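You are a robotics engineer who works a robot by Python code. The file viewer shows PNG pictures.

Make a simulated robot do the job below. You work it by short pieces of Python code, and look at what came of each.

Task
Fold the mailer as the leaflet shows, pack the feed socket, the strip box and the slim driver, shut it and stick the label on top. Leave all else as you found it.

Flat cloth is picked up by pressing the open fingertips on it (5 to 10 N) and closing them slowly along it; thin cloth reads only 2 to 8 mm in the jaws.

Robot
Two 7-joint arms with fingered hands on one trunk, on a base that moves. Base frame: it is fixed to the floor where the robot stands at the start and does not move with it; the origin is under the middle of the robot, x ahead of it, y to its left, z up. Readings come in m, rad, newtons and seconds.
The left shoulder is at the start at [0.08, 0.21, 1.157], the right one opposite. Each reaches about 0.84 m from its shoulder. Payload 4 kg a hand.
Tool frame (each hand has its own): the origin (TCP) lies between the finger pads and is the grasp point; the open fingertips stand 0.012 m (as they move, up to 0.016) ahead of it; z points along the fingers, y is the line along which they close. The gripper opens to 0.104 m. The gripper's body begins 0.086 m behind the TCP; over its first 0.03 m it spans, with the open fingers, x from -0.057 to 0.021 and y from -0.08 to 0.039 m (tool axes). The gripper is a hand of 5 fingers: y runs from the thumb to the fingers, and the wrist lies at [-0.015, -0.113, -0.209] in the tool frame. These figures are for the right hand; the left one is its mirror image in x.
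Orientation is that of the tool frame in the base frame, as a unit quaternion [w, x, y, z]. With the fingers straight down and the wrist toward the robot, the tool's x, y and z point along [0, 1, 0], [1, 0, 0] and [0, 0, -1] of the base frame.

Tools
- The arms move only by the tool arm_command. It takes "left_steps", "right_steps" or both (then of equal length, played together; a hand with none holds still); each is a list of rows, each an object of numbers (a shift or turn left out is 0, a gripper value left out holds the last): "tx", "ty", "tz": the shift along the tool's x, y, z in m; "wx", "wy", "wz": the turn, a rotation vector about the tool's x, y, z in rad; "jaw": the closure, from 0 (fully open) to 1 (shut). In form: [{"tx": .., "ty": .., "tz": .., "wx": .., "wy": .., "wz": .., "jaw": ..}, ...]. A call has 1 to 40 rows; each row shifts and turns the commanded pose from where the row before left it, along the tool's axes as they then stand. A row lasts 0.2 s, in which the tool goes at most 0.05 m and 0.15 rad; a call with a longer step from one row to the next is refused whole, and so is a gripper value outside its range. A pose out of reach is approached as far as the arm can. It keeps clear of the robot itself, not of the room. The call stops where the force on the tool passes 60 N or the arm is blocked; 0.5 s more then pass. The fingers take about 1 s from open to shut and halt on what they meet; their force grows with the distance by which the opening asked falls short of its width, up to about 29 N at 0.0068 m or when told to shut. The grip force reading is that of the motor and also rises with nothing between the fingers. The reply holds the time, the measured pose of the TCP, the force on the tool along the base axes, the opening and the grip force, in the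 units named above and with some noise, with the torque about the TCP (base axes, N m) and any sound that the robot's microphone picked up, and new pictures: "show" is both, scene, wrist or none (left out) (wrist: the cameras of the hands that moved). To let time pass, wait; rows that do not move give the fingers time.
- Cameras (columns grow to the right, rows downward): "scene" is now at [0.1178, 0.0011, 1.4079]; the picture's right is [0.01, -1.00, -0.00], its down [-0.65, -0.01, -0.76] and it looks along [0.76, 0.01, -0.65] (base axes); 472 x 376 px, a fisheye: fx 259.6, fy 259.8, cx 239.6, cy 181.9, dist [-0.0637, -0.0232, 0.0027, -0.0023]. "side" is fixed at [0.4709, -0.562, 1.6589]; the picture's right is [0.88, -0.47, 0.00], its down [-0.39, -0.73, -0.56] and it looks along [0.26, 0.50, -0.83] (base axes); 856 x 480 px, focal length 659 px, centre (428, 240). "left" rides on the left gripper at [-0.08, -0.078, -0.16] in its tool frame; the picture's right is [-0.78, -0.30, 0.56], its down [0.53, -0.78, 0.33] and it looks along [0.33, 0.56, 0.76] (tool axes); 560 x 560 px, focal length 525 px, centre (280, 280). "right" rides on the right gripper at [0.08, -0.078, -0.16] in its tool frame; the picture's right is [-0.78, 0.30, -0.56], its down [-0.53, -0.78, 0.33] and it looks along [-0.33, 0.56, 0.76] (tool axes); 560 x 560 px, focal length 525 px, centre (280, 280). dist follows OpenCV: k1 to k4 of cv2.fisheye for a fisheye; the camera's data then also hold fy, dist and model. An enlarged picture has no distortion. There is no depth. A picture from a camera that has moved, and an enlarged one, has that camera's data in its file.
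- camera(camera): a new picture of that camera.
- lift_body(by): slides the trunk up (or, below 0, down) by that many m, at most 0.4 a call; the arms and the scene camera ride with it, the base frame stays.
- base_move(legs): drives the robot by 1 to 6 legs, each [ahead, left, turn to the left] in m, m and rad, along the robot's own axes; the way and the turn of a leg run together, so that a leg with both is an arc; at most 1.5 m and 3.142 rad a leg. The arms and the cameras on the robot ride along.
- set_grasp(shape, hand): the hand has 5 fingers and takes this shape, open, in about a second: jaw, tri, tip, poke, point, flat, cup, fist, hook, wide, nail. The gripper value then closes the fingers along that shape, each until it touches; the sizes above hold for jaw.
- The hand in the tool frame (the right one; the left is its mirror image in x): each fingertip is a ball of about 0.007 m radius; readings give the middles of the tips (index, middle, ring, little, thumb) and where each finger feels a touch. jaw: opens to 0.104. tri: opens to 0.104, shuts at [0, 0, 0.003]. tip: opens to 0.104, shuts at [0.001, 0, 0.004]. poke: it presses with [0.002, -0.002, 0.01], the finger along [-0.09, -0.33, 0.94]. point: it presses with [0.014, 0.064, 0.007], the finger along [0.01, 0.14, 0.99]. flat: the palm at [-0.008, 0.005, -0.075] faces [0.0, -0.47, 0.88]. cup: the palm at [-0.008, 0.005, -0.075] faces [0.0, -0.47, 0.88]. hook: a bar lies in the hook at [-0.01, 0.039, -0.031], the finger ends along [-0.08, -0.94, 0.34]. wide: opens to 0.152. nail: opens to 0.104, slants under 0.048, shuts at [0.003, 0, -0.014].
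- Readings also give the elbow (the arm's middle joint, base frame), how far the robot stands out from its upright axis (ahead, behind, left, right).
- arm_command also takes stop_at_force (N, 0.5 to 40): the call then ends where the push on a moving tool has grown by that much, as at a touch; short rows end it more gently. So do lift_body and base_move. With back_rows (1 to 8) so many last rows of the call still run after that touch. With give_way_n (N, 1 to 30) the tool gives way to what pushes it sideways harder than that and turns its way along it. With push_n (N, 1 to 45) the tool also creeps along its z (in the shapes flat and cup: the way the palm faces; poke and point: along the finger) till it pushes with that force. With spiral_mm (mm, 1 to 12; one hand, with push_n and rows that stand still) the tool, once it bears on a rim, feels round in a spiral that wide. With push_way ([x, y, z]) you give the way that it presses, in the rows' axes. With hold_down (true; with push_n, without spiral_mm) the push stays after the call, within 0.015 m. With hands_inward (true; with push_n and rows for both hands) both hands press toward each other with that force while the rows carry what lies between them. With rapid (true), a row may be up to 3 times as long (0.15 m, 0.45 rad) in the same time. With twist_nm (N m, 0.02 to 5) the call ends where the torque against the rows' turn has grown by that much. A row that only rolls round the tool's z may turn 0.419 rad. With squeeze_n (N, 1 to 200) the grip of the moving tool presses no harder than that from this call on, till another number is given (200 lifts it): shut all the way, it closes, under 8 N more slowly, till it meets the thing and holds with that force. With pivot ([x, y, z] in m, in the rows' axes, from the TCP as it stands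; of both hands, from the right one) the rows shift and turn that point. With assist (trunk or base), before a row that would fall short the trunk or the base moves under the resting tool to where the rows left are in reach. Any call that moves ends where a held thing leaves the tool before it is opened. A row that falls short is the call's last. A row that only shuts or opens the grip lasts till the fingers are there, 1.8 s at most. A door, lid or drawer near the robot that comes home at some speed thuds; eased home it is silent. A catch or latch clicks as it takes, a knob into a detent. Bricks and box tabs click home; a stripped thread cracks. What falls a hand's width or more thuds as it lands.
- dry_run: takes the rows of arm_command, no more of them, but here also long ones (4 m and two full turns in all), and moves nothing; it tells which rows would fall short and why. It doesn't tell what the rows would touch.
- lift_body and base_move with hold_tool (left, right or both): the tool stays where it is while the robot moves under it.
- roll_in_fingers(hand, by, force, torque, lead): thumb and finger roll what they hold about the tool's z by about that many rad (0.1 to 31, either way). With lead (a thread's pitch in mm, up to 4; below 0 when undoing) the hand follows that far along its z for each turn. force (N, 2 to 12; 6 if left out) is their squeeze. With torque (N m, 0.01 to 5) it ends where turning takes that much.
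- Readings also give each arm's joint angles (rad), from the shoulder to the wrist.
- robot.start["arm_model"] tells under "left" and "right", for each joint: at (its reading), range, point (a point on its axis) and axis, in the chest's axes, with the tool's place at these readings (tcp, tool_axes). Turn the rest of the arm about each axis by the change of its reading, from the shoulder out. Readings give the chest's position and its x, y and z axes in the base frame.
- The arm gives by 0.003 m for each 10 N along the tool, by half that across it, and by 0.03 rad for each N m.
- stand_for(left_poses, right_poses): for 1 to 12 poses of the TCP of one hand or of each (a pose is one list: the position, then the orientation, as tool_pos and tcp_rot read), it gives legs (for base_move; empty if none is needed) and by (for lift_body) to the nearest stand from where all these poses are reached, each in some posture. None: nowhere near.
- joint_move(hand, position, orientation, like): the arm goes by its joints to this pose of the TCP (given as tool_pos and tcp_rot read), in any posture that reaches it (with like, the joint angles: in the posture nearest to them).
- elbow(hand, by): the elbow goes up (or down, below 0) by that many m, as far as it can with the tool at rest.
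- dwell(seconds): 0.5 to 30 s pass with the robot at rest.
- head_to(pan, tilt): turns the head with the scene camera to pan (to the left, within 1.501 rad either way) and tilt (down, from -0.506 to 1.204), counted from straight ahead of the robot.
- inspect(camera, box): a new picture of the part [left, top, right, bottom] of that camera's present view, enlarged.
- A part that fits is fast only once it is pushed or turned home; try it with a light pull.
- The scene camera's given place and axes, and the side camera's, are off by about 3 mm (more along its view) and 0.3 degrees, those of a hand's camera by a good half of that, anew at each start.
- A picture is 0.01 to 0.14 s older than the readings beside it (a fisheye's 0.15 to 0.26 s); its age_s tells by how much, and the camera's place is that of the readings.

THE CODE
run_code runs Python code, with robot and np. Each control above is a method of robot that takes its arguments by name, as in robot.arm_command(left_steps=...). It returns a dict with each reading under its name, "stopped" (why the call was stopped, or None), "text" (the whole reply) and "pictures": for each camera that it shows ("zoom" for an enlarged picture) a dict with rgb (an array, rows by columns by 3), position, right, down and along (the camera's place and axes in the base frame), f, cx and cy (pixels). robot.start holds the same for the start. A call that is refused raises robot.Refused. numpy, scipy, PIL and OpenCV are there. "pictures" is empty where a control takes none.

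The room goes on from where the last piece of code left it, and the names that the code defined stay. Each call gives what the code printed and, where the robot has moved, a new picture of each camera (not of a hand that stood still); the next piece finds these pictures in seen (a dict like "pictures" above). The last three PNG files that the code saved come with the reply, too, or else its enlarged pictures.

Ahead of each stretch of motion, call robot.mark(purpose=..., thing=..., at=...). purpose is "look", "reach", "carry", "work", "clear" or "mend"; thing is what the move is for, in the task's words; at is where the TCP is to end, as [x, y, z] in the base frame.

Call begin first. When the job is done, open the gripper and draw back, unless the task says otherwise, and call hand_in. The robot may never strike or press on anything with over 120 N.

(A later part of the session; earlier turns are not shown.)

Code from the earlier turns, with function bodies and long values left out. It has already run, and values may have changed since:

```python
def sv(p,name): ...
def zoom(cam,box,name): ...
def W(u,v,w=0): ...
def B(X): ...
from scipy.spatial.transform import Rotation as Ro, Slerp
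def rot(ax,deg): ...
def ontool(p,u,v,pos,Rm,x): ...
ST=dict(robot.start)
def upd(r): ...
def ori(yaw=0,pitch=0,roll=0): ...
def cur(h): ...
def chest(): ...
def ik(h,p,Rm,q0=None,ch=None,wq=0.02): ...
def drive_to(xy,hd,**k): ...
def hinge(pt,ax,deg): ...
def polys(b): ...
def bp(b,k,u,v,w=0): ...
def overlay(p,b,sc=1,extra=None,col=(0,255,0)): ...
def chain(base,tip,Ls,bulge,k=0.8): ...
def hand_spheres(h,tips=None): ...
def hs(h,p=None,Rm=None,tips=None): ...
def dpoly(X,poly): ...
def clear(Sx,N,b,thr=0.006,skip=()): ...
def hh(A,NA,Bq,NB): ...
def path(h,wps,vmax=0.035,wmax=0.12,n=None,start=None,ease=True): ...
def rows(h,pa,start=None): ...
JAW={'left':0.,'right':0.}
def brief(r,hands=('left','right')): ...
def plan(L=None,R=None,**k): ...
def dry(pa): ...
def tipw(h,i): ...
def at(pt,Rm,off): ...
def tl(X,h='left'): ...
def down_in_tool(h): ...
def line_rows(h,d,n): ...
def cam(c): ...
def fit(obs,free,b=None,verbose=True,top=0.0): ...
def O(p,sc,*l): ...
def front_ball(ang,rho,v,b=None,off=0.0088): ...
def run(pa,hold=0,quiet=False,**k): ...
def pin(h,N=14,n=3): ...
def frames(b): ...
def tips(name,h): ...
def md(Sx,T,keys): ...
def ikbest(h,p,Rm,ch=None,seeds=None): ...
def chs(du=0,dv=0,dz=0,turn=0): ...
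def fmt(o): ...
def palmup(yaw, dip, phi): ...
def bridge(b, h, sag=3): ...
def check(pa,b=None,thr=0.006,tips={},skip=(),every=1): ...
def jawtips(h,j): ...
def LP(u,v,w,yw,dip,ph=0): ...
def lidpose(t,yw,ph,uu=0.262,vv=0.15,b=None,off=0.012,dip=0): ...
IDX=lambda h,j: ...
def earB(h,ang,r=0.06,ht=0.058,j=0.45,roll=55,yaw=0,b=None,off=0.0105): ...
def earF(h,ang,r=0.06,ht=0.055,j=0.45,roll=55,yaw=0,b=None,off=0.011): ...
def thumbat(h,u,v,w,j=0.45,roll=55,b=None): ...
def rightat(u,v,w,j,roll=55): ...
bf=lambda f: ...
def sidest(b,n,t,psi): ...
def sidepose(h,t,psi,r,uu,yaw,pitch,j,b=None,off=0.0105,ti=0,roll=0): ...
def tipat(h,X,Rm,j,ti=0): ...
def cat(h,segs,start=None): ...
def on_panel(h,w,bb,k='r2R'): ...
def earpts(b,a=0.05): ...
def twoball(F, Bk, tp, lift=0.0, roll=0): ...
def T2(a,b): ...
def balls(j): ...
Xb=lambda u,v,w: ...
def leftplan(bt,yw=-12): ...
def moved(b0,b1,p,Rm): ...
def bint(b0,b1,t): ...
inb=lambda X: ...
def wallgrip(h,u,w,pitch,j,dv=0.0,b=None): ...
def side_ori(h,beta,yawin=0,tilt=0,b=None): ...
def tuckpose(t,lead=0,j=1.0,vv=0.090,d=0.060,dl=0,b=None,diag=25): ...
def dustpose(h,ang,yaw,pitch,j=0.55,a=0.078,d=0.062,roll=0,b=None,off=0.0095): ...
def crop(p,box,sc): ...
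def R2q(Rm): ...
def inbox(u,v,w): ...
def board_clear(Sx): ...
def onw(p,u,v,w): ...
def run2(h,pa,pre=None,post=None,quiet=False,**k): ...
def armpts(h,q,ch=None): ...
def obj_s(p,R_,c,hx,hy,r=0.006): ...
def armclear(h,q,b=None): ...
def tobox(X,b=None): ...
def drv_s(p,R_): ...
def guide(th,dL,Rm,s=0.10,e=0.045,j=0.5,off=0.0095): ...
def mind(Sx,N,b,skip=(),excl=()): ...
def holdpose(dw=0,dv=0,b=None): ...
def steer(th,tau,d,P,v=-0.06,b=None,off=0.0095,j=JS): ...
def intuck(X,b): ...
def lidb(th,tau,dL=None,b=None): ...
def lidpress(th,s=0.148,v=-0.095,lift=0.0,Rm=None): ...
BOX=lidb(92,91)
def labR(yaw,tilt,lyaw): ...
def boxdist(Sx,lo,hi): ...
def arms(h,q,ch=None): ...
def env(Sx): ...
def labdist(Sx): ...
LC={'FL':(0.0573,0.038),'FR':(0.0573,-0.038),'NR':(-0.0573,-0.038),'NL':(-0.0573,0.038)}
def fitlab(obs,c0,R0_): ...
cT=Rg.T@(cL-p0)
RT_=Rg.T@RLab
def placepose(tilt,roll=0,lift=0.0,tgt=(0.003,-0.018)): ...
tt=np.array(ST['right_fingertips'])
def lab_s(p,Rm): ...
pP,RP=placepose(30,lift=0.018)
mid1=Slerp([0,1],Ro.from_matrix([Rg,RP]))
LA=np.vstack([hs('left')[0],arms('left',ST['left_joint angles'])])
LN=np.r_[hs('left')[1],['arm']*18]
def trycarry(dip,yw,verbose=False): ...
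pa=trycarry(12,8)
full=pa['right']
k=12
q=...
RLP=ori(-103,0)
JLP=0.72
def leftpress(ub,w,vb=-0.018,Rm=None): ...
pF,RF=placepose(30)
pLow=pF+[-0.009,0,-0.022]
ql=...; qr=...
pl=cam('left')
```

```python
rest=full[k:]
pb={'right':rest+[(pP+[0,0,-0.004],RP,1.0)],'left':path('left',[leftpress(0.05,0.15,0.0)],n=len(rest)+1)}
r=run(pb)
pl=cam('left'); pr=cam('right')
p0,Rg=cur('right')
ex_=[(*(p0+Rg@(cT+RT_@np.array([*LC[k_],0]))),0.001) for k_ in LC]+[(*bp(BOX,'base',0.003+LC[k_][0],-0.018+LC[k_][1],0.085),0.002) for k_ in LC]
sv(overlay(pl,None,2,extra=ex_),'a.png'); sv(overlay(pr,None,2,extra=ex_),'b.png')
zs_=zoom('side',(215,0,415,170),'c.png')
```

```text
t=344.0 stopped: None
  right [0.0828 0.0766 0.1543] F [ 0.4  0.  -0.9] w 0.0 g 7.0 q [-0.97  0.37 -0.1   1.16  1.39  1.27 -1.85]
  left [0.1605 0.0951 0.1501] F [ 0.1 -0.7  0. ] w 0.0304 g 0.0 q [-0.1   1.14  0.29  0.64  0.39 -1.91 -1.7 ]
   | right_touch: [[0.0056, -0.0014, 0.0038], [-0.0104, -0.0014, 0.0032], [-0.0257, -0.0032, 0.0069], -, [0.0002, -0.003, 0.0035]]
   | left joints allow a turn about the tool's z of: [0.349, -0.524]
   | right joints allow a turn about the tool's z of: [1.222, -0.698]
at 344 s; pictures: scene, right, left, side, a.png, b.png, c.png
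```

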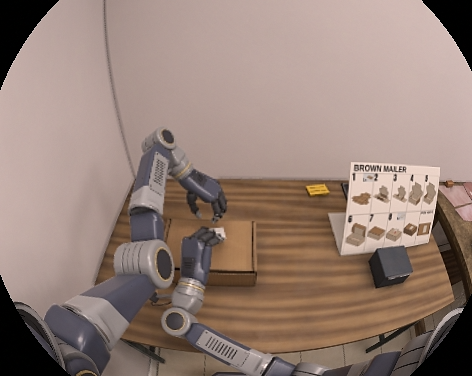

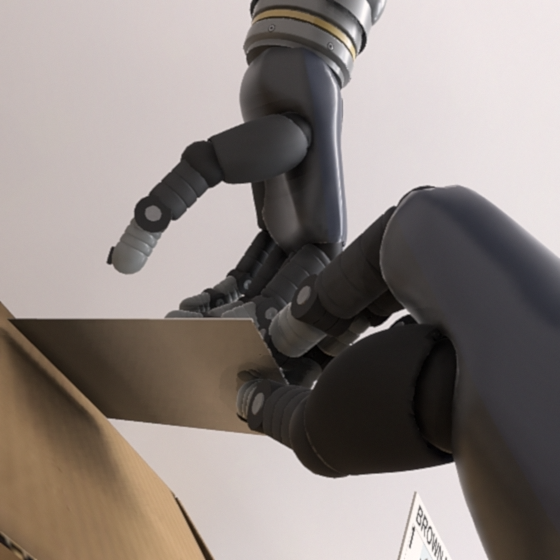

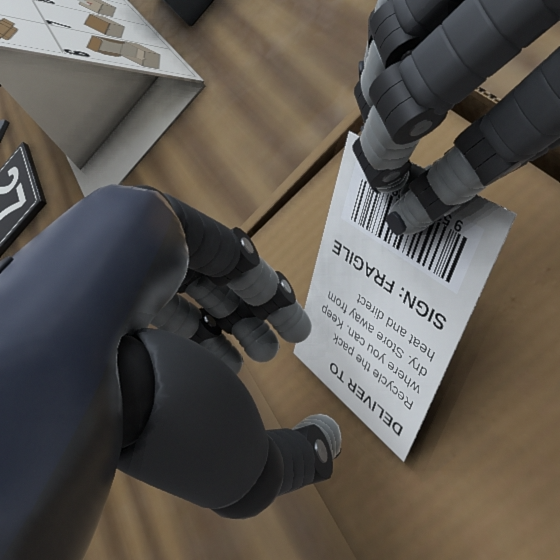

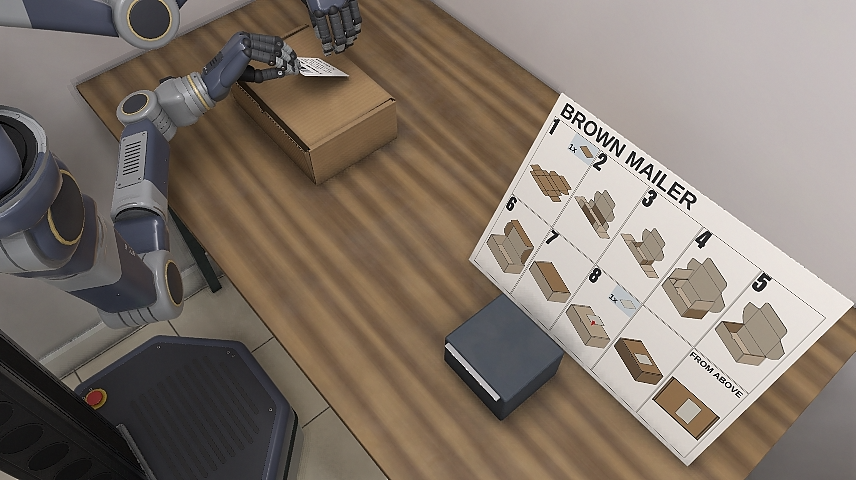

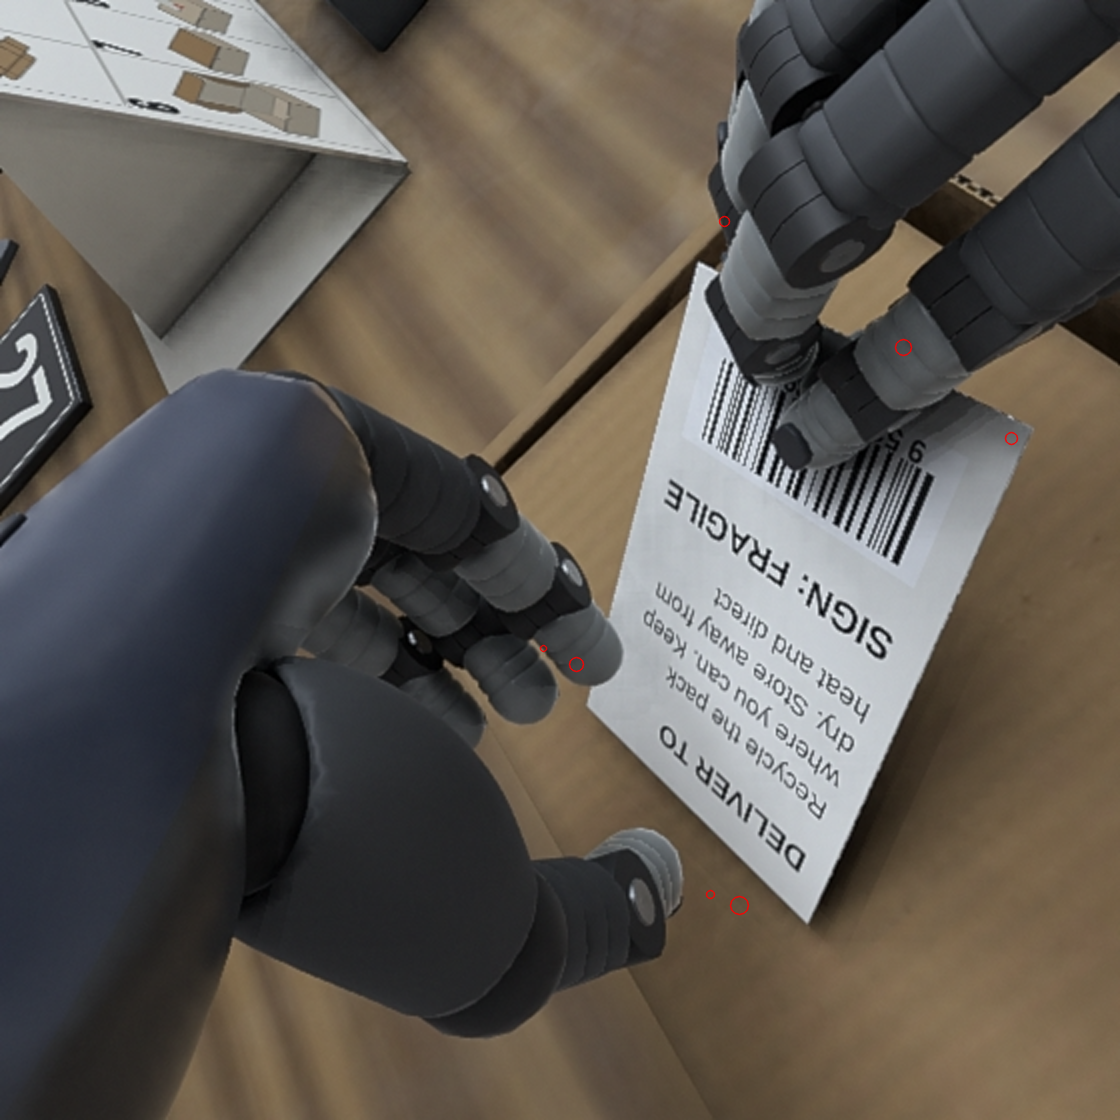

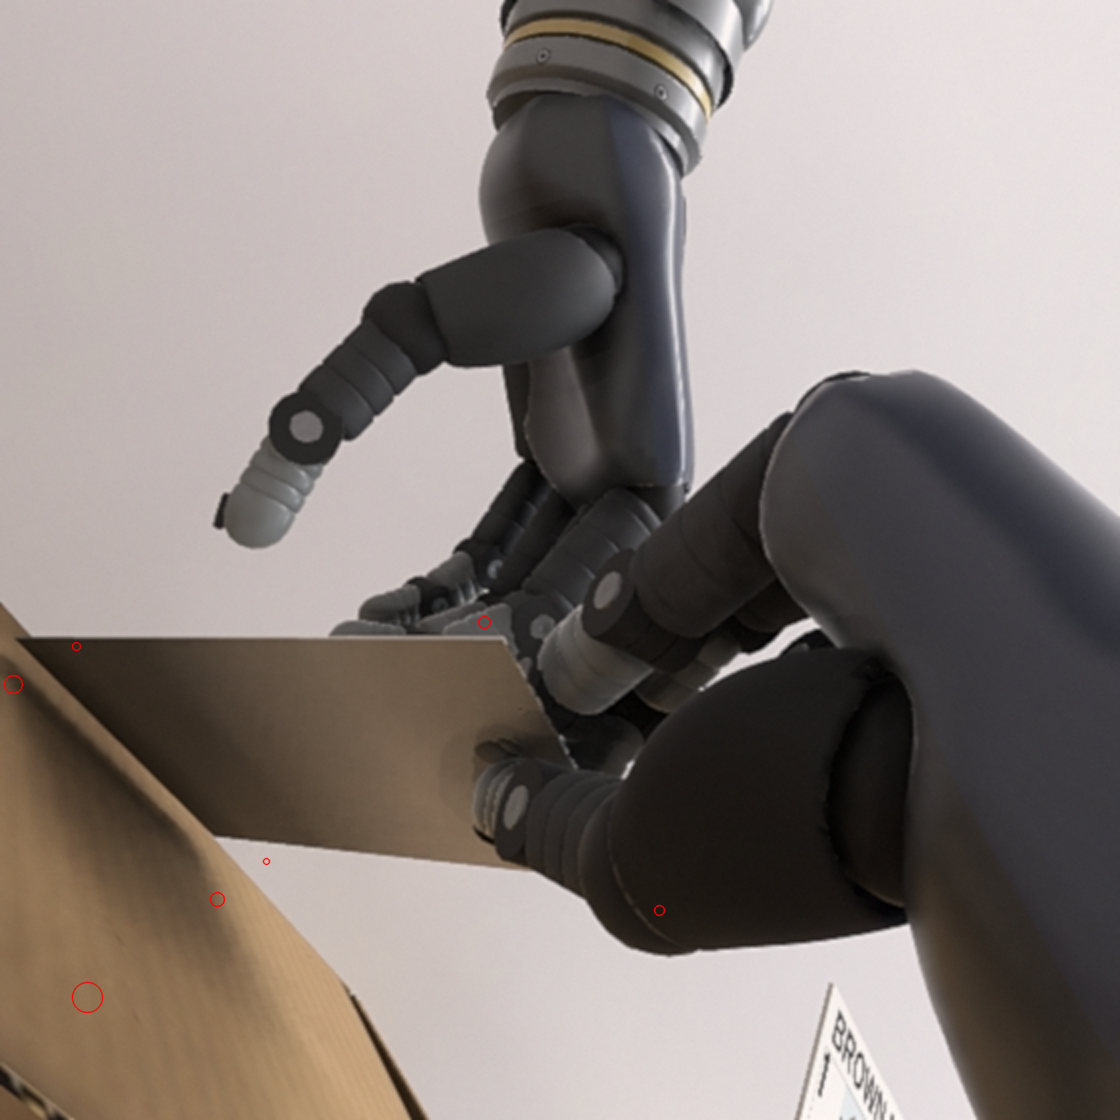

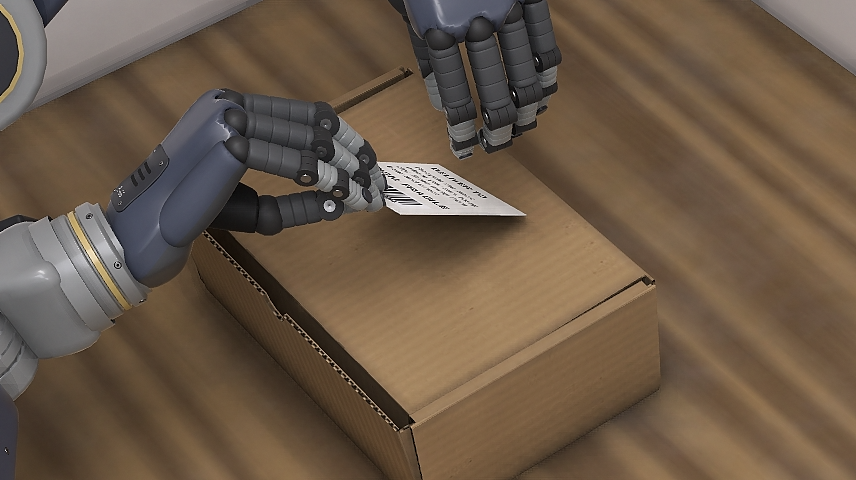

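```python
cL,RLab=fitlab([(pl,404.5,462,'FL'),(pl,294,353,'FR'),(pl,348.5,131,'NR'),(pl,517,214,'NL'),(zs_,438,164,'FL'),(zs_,527,215,'FR'),(zs_,399,214,'NR'),(pr,251,318.5,'NL')],p0+Rg@cT,Rg@RT_)
print(cL,Ro.from_matrix(RLab).as_euler('ZYX',degrees=True))
for k_ in LC: print(k_,tobox(cL+RLab@np.array([*LC[k_],0])).round(4))
cT=Rg.T@(cL-p0); RT_=Rg.T@RLab
print('TCP in label',(RLab.T@(p0-cL)).round(4),'thumb',(RLab.T@(tipw('right',4)-cL)).round(4),ST['right_fingertips'])
tt=np.array(ST['right_fingertips'])
for tilt in (26,30):
    p,Rm=placepose(tilt); H_=hs('right',p,Rm,tt); o=ik('right',p,Rm)
    print(tilt,p.round(4),Ro.from_matrix(Rm@ori(0,90).T).as_euler('ZYX',degrees=True).round(0),mind(*H_,BOX),fmt(o))
print('lid top at far edge',bp(BOX,'lid',0.1735+0.03,0,-0.0015),'near',bp(BOX,'lid',0.1735+0.145,0,-0.0015))
```

```text
res [-0.1  0.1  0.   0.  -0.1 -0.7 -0.4 -1.   0.  -0.5 -0.7  0.4  0.3 -0.5 -1.9  0.1]
[0.1214 0.0814 0.124 ] [ 9.5343 35.2882 -0.4673]
FL [0.0488 0.0338 0.0896]
FR [ 0.0622 -0.041   0.0902]
NR [-0.0299 -0.0571  0.1564]
NL [-0.0433  0.0177  0.1559]
TCP in label [-0.0493  0.0016  0.0023] thumb [-0.0471 -0.0002 -0.0055] [[0.006, 0.0033, 0.0042], [-0.0109, 0.0028, 0.0028], [-0.0273, -0.0024, -0.0003], [-0.0431, 0.0025, -0.012], [0.0001, -0.008, 0.002]]
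26 [0.0775 0.0769 0.1353] [-34.  16. -17.] ['front/th1:20', 'lid/th1:23'] [-1.01  0.54 -0.12  0.75  1.28  1.58 -1.58] e=0.000/0.00 el=[-0.28 -0.1   0.16]
30 [0.0811 0.0769 0.1417] [-34.  19. -20.] ['front/th1:31', 'lid/th1:33'] [-1.01  0.53 -0.1   0.84  1.33  1.53 -1.68] e=0.000/0.00 el=[-0.28 -0.1   0.16]
lid top at far edge [0.1717 0.0927 0.0884] near [0.0568 0.0934 0.0844]
at 344 s; pictures: none, as the robot has not moved
```

```python
pH,RHv=placepose(28,lift=0.006)
pb=plan(L=[leftpress(0.042,0.132)],R=[(pH,RHv,1.0)],vmax=0.012,wmax=0.05)
for p,R_,j in pb['right']: print(p.round(4),lab_s(p,R_)[0][:,2].min().round(4))
dry(pb)
r=run(pb)
pl=cam('left'); p0,Rg=cur('right')
ex_=[(*(p0+Rg@(cT+RT_@np.array([*LC[k_],0]))),0.001) for k_ in LC]+[(*bp(BOX,'base',0.003+LC[k_][0],-0.018+LC[k_][1],0.086),0.002) for k_ in LC]
sv(overlay(pl,None,2,extra=ex_),'a.png')
zs_=zoom('side',(215,0,415,170),'c.png'); sv(overlay(zs_,None,1,extra=ex_),'c.png')
```

```text
[0.0824 0.0766 0.1533] 0.0908
[0.0817 0.0767 0.1514] 0.091
[0.081  0.0767 0.1494] 0.0914
[0.0803 0.0768 0.1475] 0.0918
[0.0796 0.0769 0.1455] 0.0922
[0.0792 0.0769 0.1445] 0.0925
dry: every row is in reach
left fingertips at the last pose, as now bent (base frame): [[0.731, 0.273, 0.908], [0.748, 0.272, 0.908], [0.764, 0.272, 0.912], [0.78, 0.27, 0.924], [0.737, 0.317, 0.909]]
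right fingertips at the last pose, as now bent (base frame): [[0.67, 0.286, 0.925], [0.664, 0.27, 0.931], [0.656, 0.256, 0.932], [0.642, 0.246, 0.944], [0.663, 0.278, 0.917]]
t=345.6 stopped: None
  left [0.1542 0.0737 0.1307] F [-0.3 -0.   0.8] w 0.0304 g 0.0 q [-0.15  1.08  0.29  0.7   0.39 -1.87 -1.67]
  right [0.0809 0.0763 0.1447] F [-0.4  0.1  1. ] w 0.0 g 6.9 q [-1.01  0.53 -0.1   0.82  1.3   1.55 -1.65]
   | right_touch: [[0.0074, -0.002, 0.004], [-0.0115, -0.0033, 0.0033], [-0.0249, -0.0025, 0.0062], -, [-0.0002, -0.0025, 0.0036]]
   | left joints allow a turn about the tool's z of: [0.349, -0.698]
   | right joints allow a turn about the tool's z of: [0.524, -0.873]
at 346 s; pictures: scene, right, left, side, a.png, c.png
```

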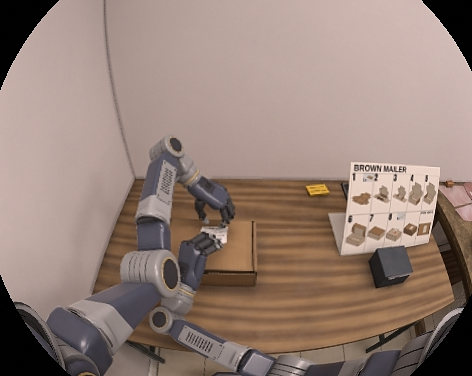

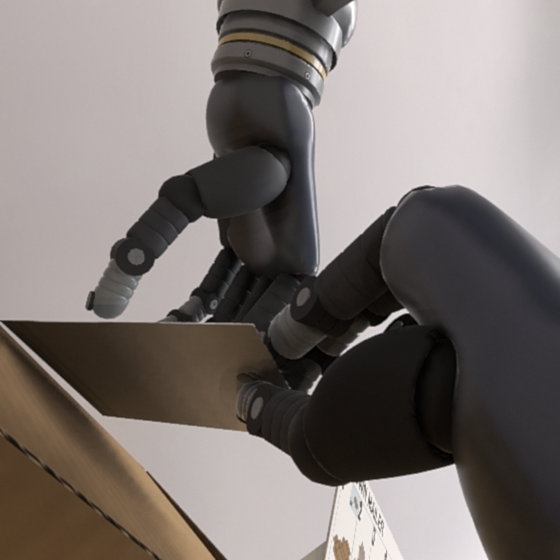

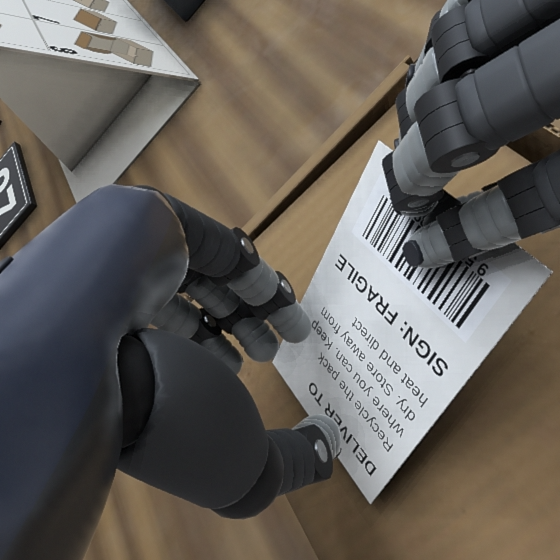

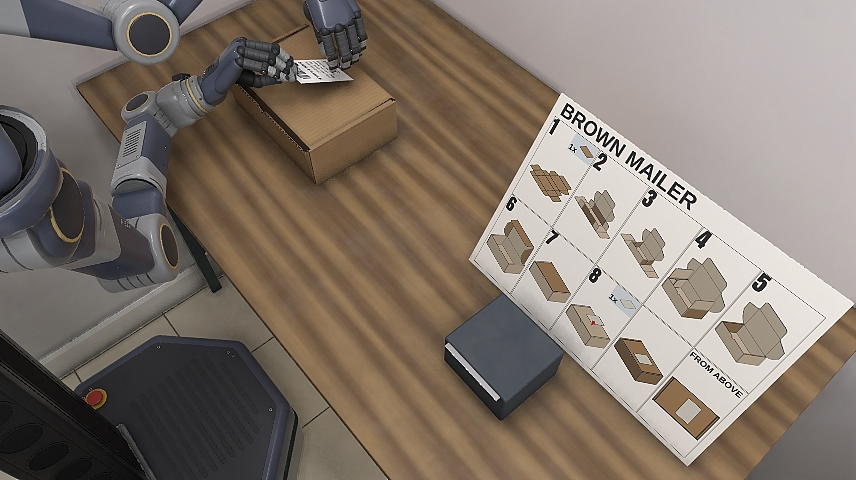

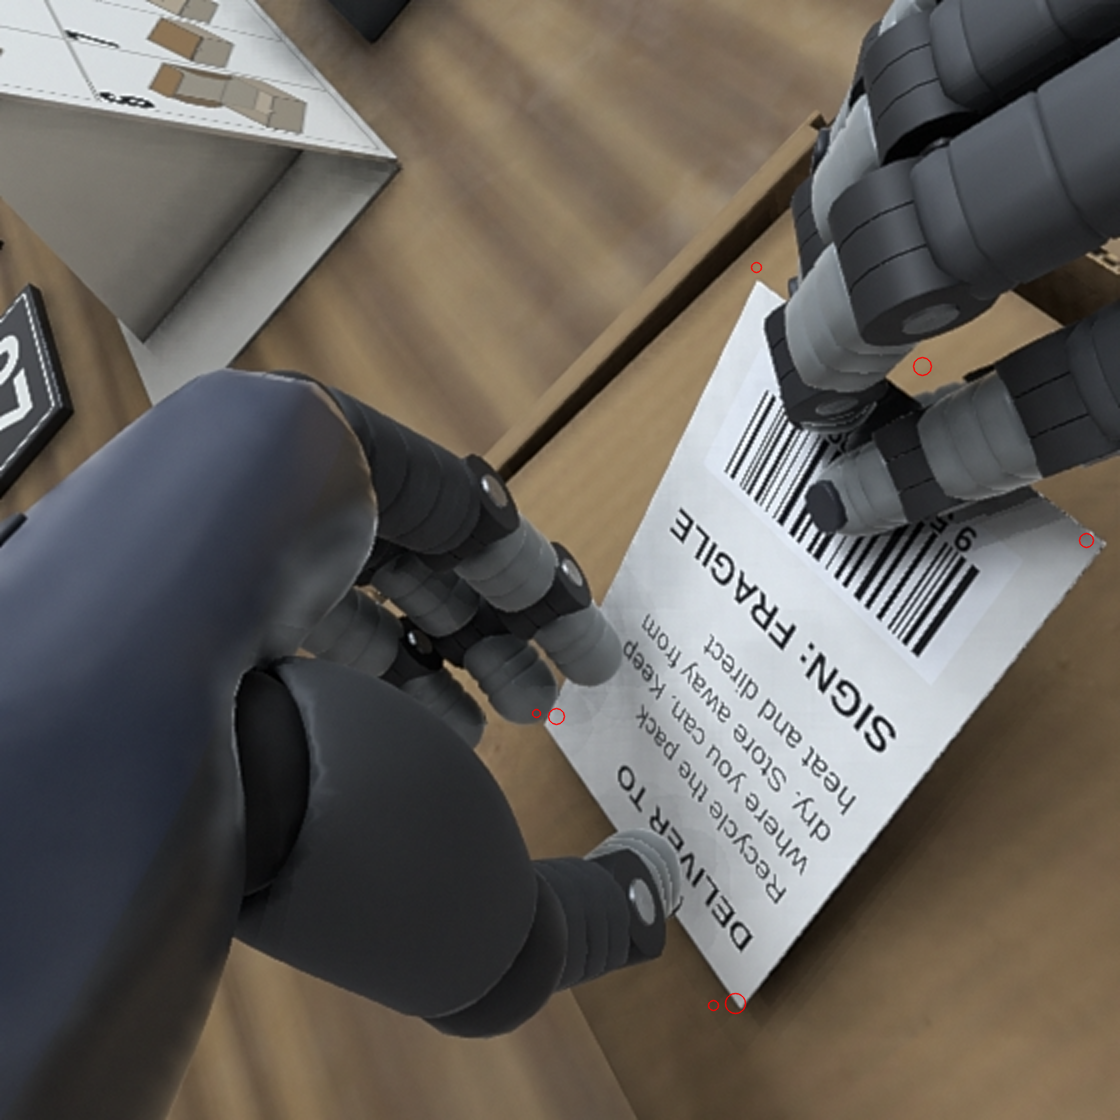

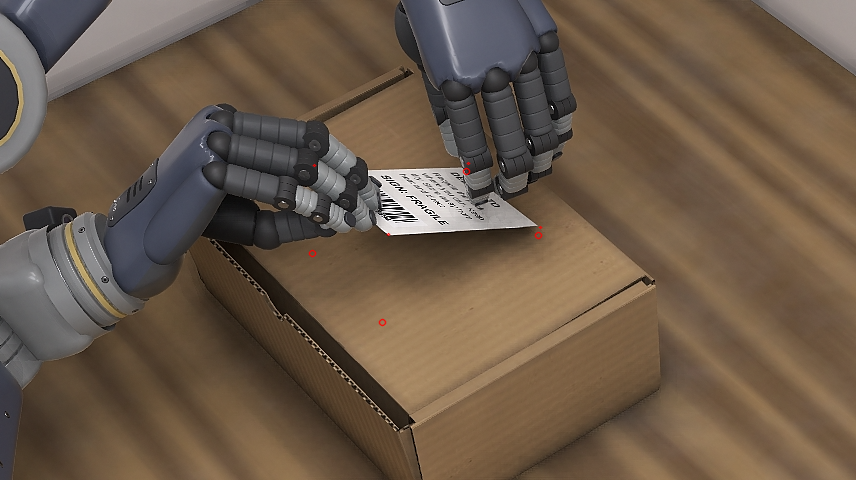

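```python
Rz=rot([0,0,1],-1.5)
pT=p0+np.array([0.0005,0.002,-0.006]); pL2=pT+np.array([-0.005,0,-0.015]); Rg2=Rz@Rg
print(mind(*hs('right',pL2,Rg2,tt),BOX))
pb={'right':cat('right',[([(pT,Rg2,1.0),(pL2,Rg2,1.0)],0.005)])}
pb['left']=path('left',[leftpress(0.042,0.113)],n=len(pb['right']))
robot.mark(purpose='carry',thing='label',at=W(*pL2).tolist())
r=run(pb)
robot.mark(purpose='work',thing='label',at=W(*leftpress(0.042,0.105)[0]).tolist())
r=pin('left',3,n=3); brief(r,['right'])
pl=cam('left'); p0,Rg=cur('right')
ex_=[(*bp(BOX,'base',0.003+LC[k_][0],-0.018+LC[k_][1],0.086),0.002) for k_ in LC]
sv(overlay(pl,None,2,extra=ex_),'a.png')
zs_=zoom('side',(215,0,415,170),'c.png'); sv(overlay(zs_,None,1,extra=ex_),'c.png')
```

```text
['front/th1:11', 'lid/th1:13']
t=347.1 stopped: None
  right [0.0745 0.079  0.1237] F [-0.3  0.3  0.9] w 0.0 g 7.4 q [-1.04  0.58 -0.09  0.68  1.31  1.61 -1.58]
  left [0.1541 0.0749 0.1143] F [-0.4  0.1  0.3] w 0.0304 g 0.0 q [-0.14  1.06  0.29  0.67  0.39 -1.84 -1.7 ]
   | right_touch: [[0.0072, -0.002, 0.0044], [-0.0094, -0.004, 0.0026], -, -, [0.0002, -0.0033, 0.0016]]
   | left joints allow a turn about the tool's z of: [0.349, -0.873]
   | right joints allow a turn about the tool's z of: [0.349, -1.047]
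t=348.2 stopped: None
  left [0.1544 0.0745 0.1118] F [ 0.7 -0.3  3.1] w 0.0308 g 0.0 q [-0.14  1.06  0.29  0.67  0.39 -1.83 -1.7 ]
   | left_mean force: [0.56, 0.12, 1.37]
   | left_still pressing with: 3
   | left_touch: [[-0.0089, 0.0223, 0.0117], -, -, -, -]
   | right_mean force: [-0.26, 0.05, -0.05]
   | right_touch: [[0.0089, -0.002, 0.0051], [-0.0097, -0.0038, 0.0034], -, -, [-0.0003, -0.0033, 0.0034]]
   | left joints allow a turn about the tool's z of: [0.349, -0.873]
t=348.2 stopped: None
  right [0.0744 0.0791 0.1237] F [ 0.1 -0.4 -1.3] w 0.0 g 6.6 q [-1.04  0.58 -0.09  0.68  1.31  1.61 -1.58]
   | left_mean force: [0.56, 0.12, 1.37]
   | left_still pressing with: 3
   | left_touch: [[-0.0089, 0.0223, 0.0117], -, -, -, -]
   | right_mean force: [-0.26, 0.05, -0.05]
   | right_touch: [[0.0089, -0.002, 0.0051], [-0.0097, -0.0038, 0.0034], -, -, [-0.0003, -0.0033, 0.0034]]
   | left joints allow a turn about the tool's z of: [0.349, -0.873]
at 348 s; pictures: scene, right, left, side, a.png, c.png
```

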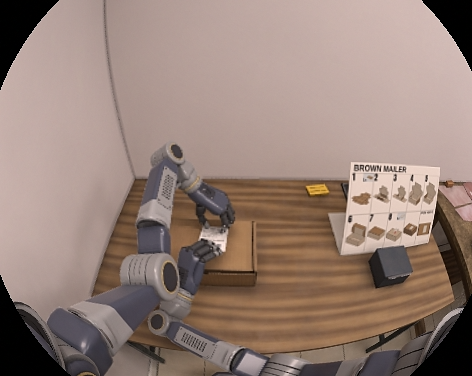

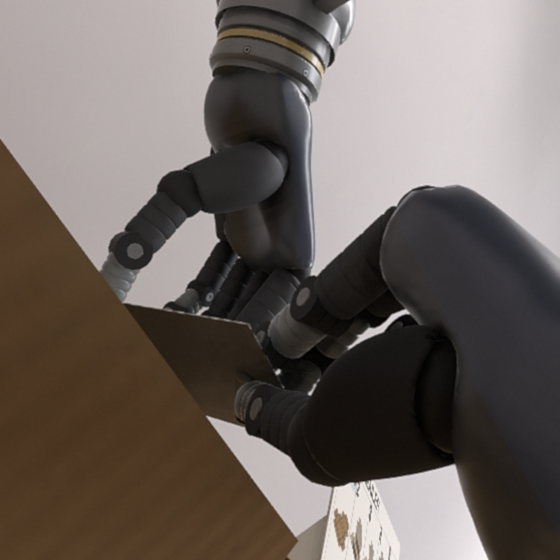

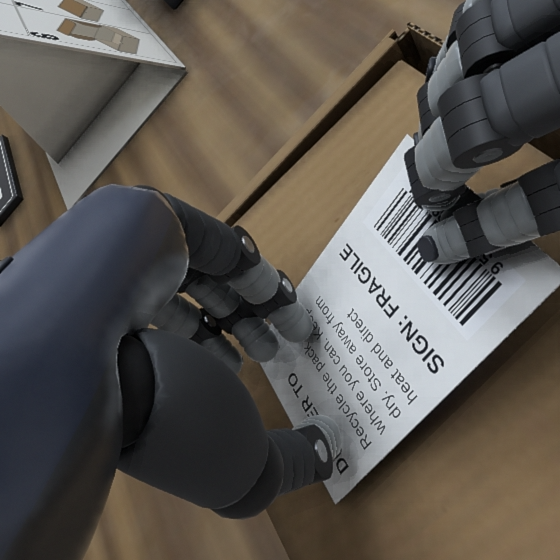

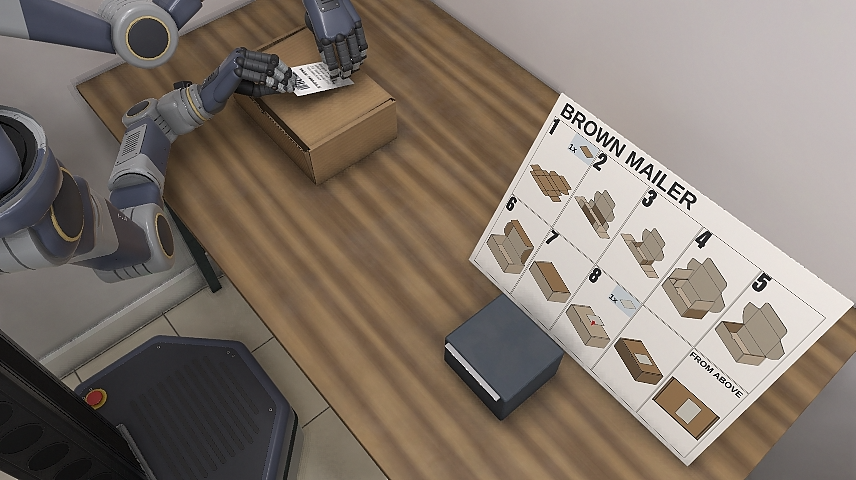

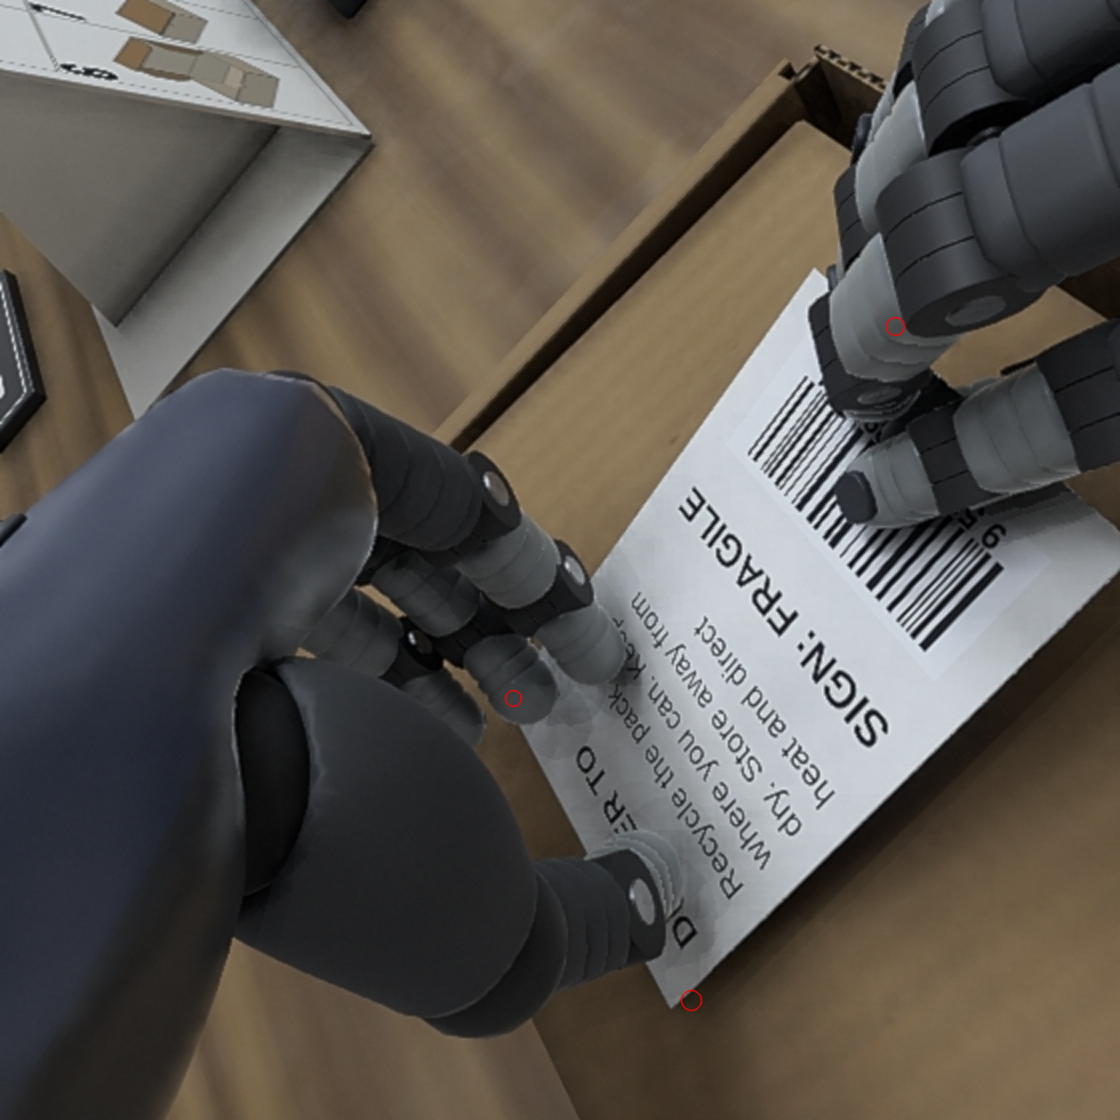

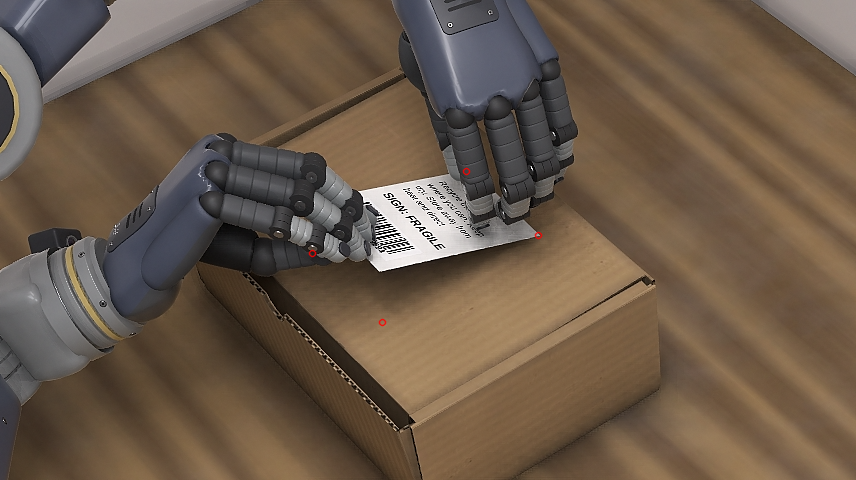

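```python
p0,Rg=cur('right')
JAW['right']=0.87
pa_=cat('right',[([(p0+[-0.010,0,0.001],Rg,0.87),(p0+[-0.026,0,0.003],Rg,0.87)],0.006),([(p0+[-0.045,-0.02,0.018],rot([0,0,1],4)@Rg,0.85)],0.016)])
check({'right':pa_},thr=0.012,skip=('table','base'),every=2)
robot.mark(purpose='clear',thing='label',at=W(*pa_[-1][0]).tolist())
r=run2('right',pa_,pre=0.87); brief(r,['left'])
pl=cam('left')
sv(overlay(pl,None,2,extra=ex_),'a.png')
zs_=zoom('side',(215,0,415,170),'c.png'); sv(overlay(zs_,None,1,extra=ex_),'c.png')
```

```text
0 ('r', [0.069, 0.079, 0.124], ['front/th1:6', 'lid/th1:12', 'tuck/th1:12']) idx1-mid3:55 
2 ('r', [0.059, 0.079, 0.125], ['front/th1:6']) idx1-mid3:64 
4 ('r', [0.048, 0.079, 0.127], ['front/th2:9']) idx1-idx3:73 
6 ('r', [0.029, 0.059, 0.142], []) palm-idx2:81 
t=351.2 stopped: None
  right [0.0292 0.0583 0.1416] F [ 0.   0.1 -0.6] w 0.0141 g 0.1 q [-1.08  0.36 -0.1   1.04  1.29  1.58 -1.72]
   | left_still pressing with: 3
   | right joints allow a turn about the tool's z of: [0.873, -0.873]
t=351.2 stopped: None
  left [0.1548 0.0762 0.1041] F [-0.1  0.6 -0.4] w 0.0293 g 0.1 q [-0.14  1.06  0.28  0.65  0.39 -1.81 -1.71]
   | left_still pressing with: 3
   | right joints allow a turn about the tool's z of: [0.873, -0.873]
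at 351 s; pictures: scene, right, left, side, a.png, c.png
```

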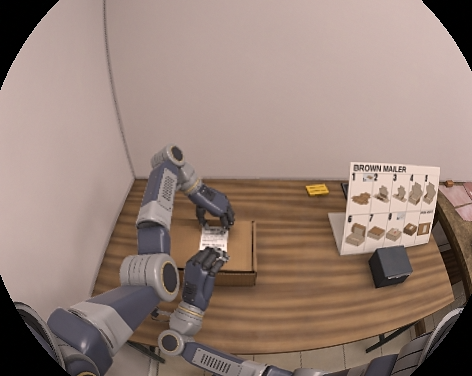

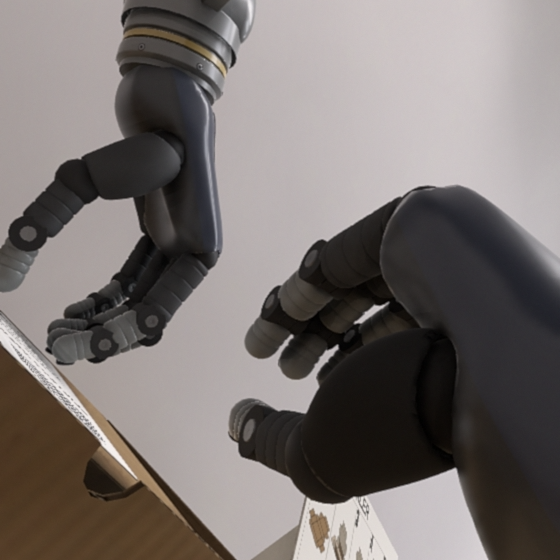

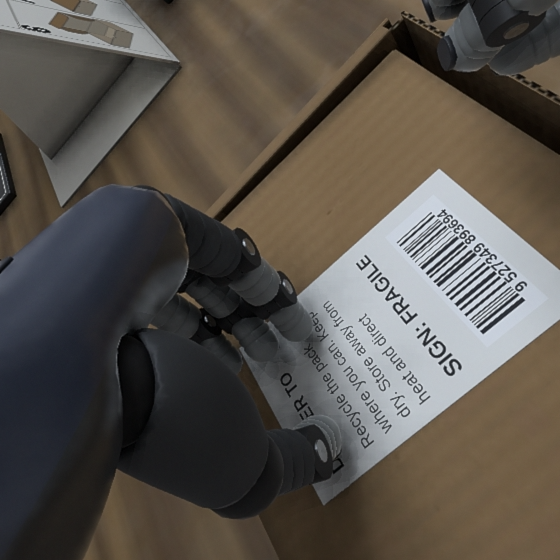

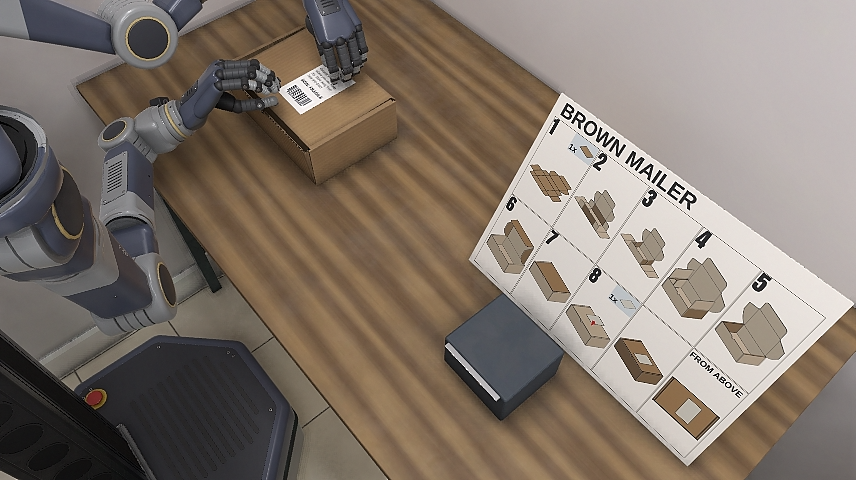

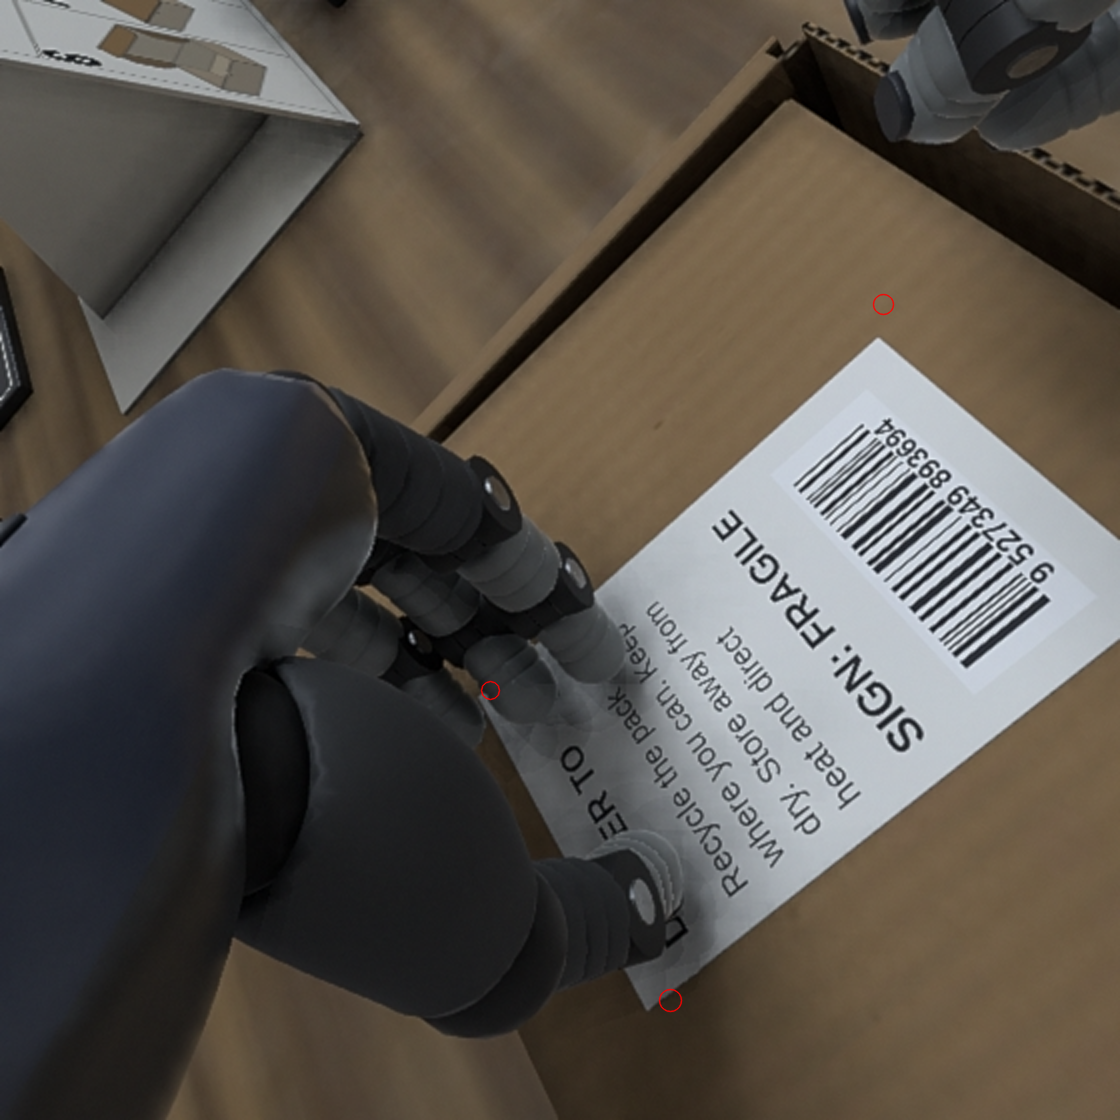

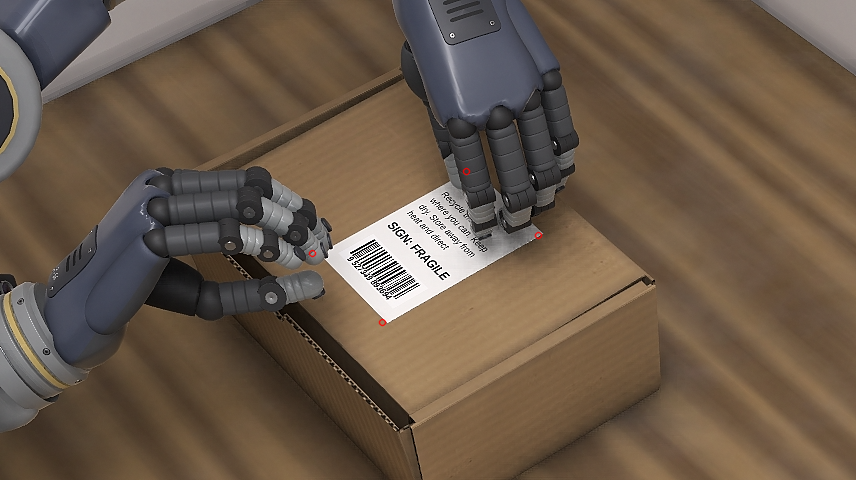

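```python
robot.mark(purpose='work',thing='label',at=W(*leftpress(0.042,0.099)[0]).tolist())
r=pin('left',10,n=4)
p0,Rg=cur('right')
RR_=ori(-12,58)
pa=plan(R=[(np.array([0.005,-0.03,0.175]),Slerp([0,1],Ro.from_matrix([Rg,RR_]))(0.5).as_matrix(),0.5),(np.array([-0.005,-0.15,0.19]),RR_,0.0)],vmax=0.035)
check(pa,thr=0.02,every=2); d=robot.dry_run(right_steps=rows('right',pa['right'])); print(d['text'][:200])
assert 'every row is in reach' in d['text']
robot.mark(purpose='clear',thing='label',at=W(*pa['right'][-1][0]).tolist())
r=run(pa); brief(r,['left'])
```

```text
t=352.5 stopped: None
  left [0.155  0.0751 0.0986] F [-0.4 -1.4  7.8] w 0.0282 g 7.0 q [-0.14  1.05  0.28  0.64  0.39 -1.79 -1.72]
   | left_mean force: [-0.75, 0.23, 7.58]
   | left_still pressing with: 10
   | left_touch: [[-0.0093, 0.0171, 0.0111], [0.0143, 0.0161, 0.0099], -, -, [-0.0039, -0.0161, 0.0096]]
   | right_mean force: [-0.11, -0.15, -0.04]
   | left joints allow a turn about the tool's z of: [0.349, -0.524]
0 ('r', [0.024, 0.045, 0.148], []) palm-idx3:80 
2 ('r', [0.008, -0.012, 0.171], []) palm-idx3:106 
4 ('r', [-0.0, -0.071, 0.183], []) palm-idx3:149 
6 ('r', [-0.005, -0.134, 0.19], []) palm-idx3:203 
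7 ('r', [-0.005, -0.15, 0.19], []) palm-idx3:217 
every row is in reach
right fingertips at the last pose, as now bent (base frame): [[0.643, 0.047, 0.981], [0.644, 0.03, 0.981], [0.641, 0.014, 0.984], [0.632, -0.002, 0.992], [0.626, 0.041, 0.956]]
t=353.2 stopped: stopped in row 2 (left hand): the held thing left the tool; the commanded pose is now the measured one
  right [0.0302 0.0586 0.1415] F [-0.4  0.6  0.8] w 0.0301 g 0.1 q [-1.08  0.35 -0.1   1.04  1.29  1.58 -1.72]
   | left_still pressing with: 10
   | left_touch: [[-0.0102, 0.0237, 0.0118], [0.0135, 0.0191, 0.0119], -, -, [-0.0035, -0.0228, 0.0122]]
   | right joints allow a turn about the tool's z of: [0.873, -0.873]
   | stopped in row 2 (left hand): the held thing left the tool; the commanded pose is now the measured one
t=353.2 stopped: stopped in row 2 (left hand): the held thing left the tool; the commanded pose is now the measured one
  left [0.1546 0.0751 0.1009] F [-0.3 -0.2 11.5] w 0.0283 g 0.2 q [-0.13  1.06  0.28  0.63  0.39 -1.79 -1.72]
   | left_still pressing with: 10
   | left_touch: [[-0.0102, 0.0237, 0.0118], [0.0135, 0.0191, 0.0119], -, -, [-0.0035, -0.0228, 0.0122]]
   | right joints allow a turn about the tool's z of: [0.873, -0.873]
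   | stopped in row 2 (left hand): the held thing left the tool; the commanded pose is now the measured one
at 353 s; pictures: scene, right, left, side
```

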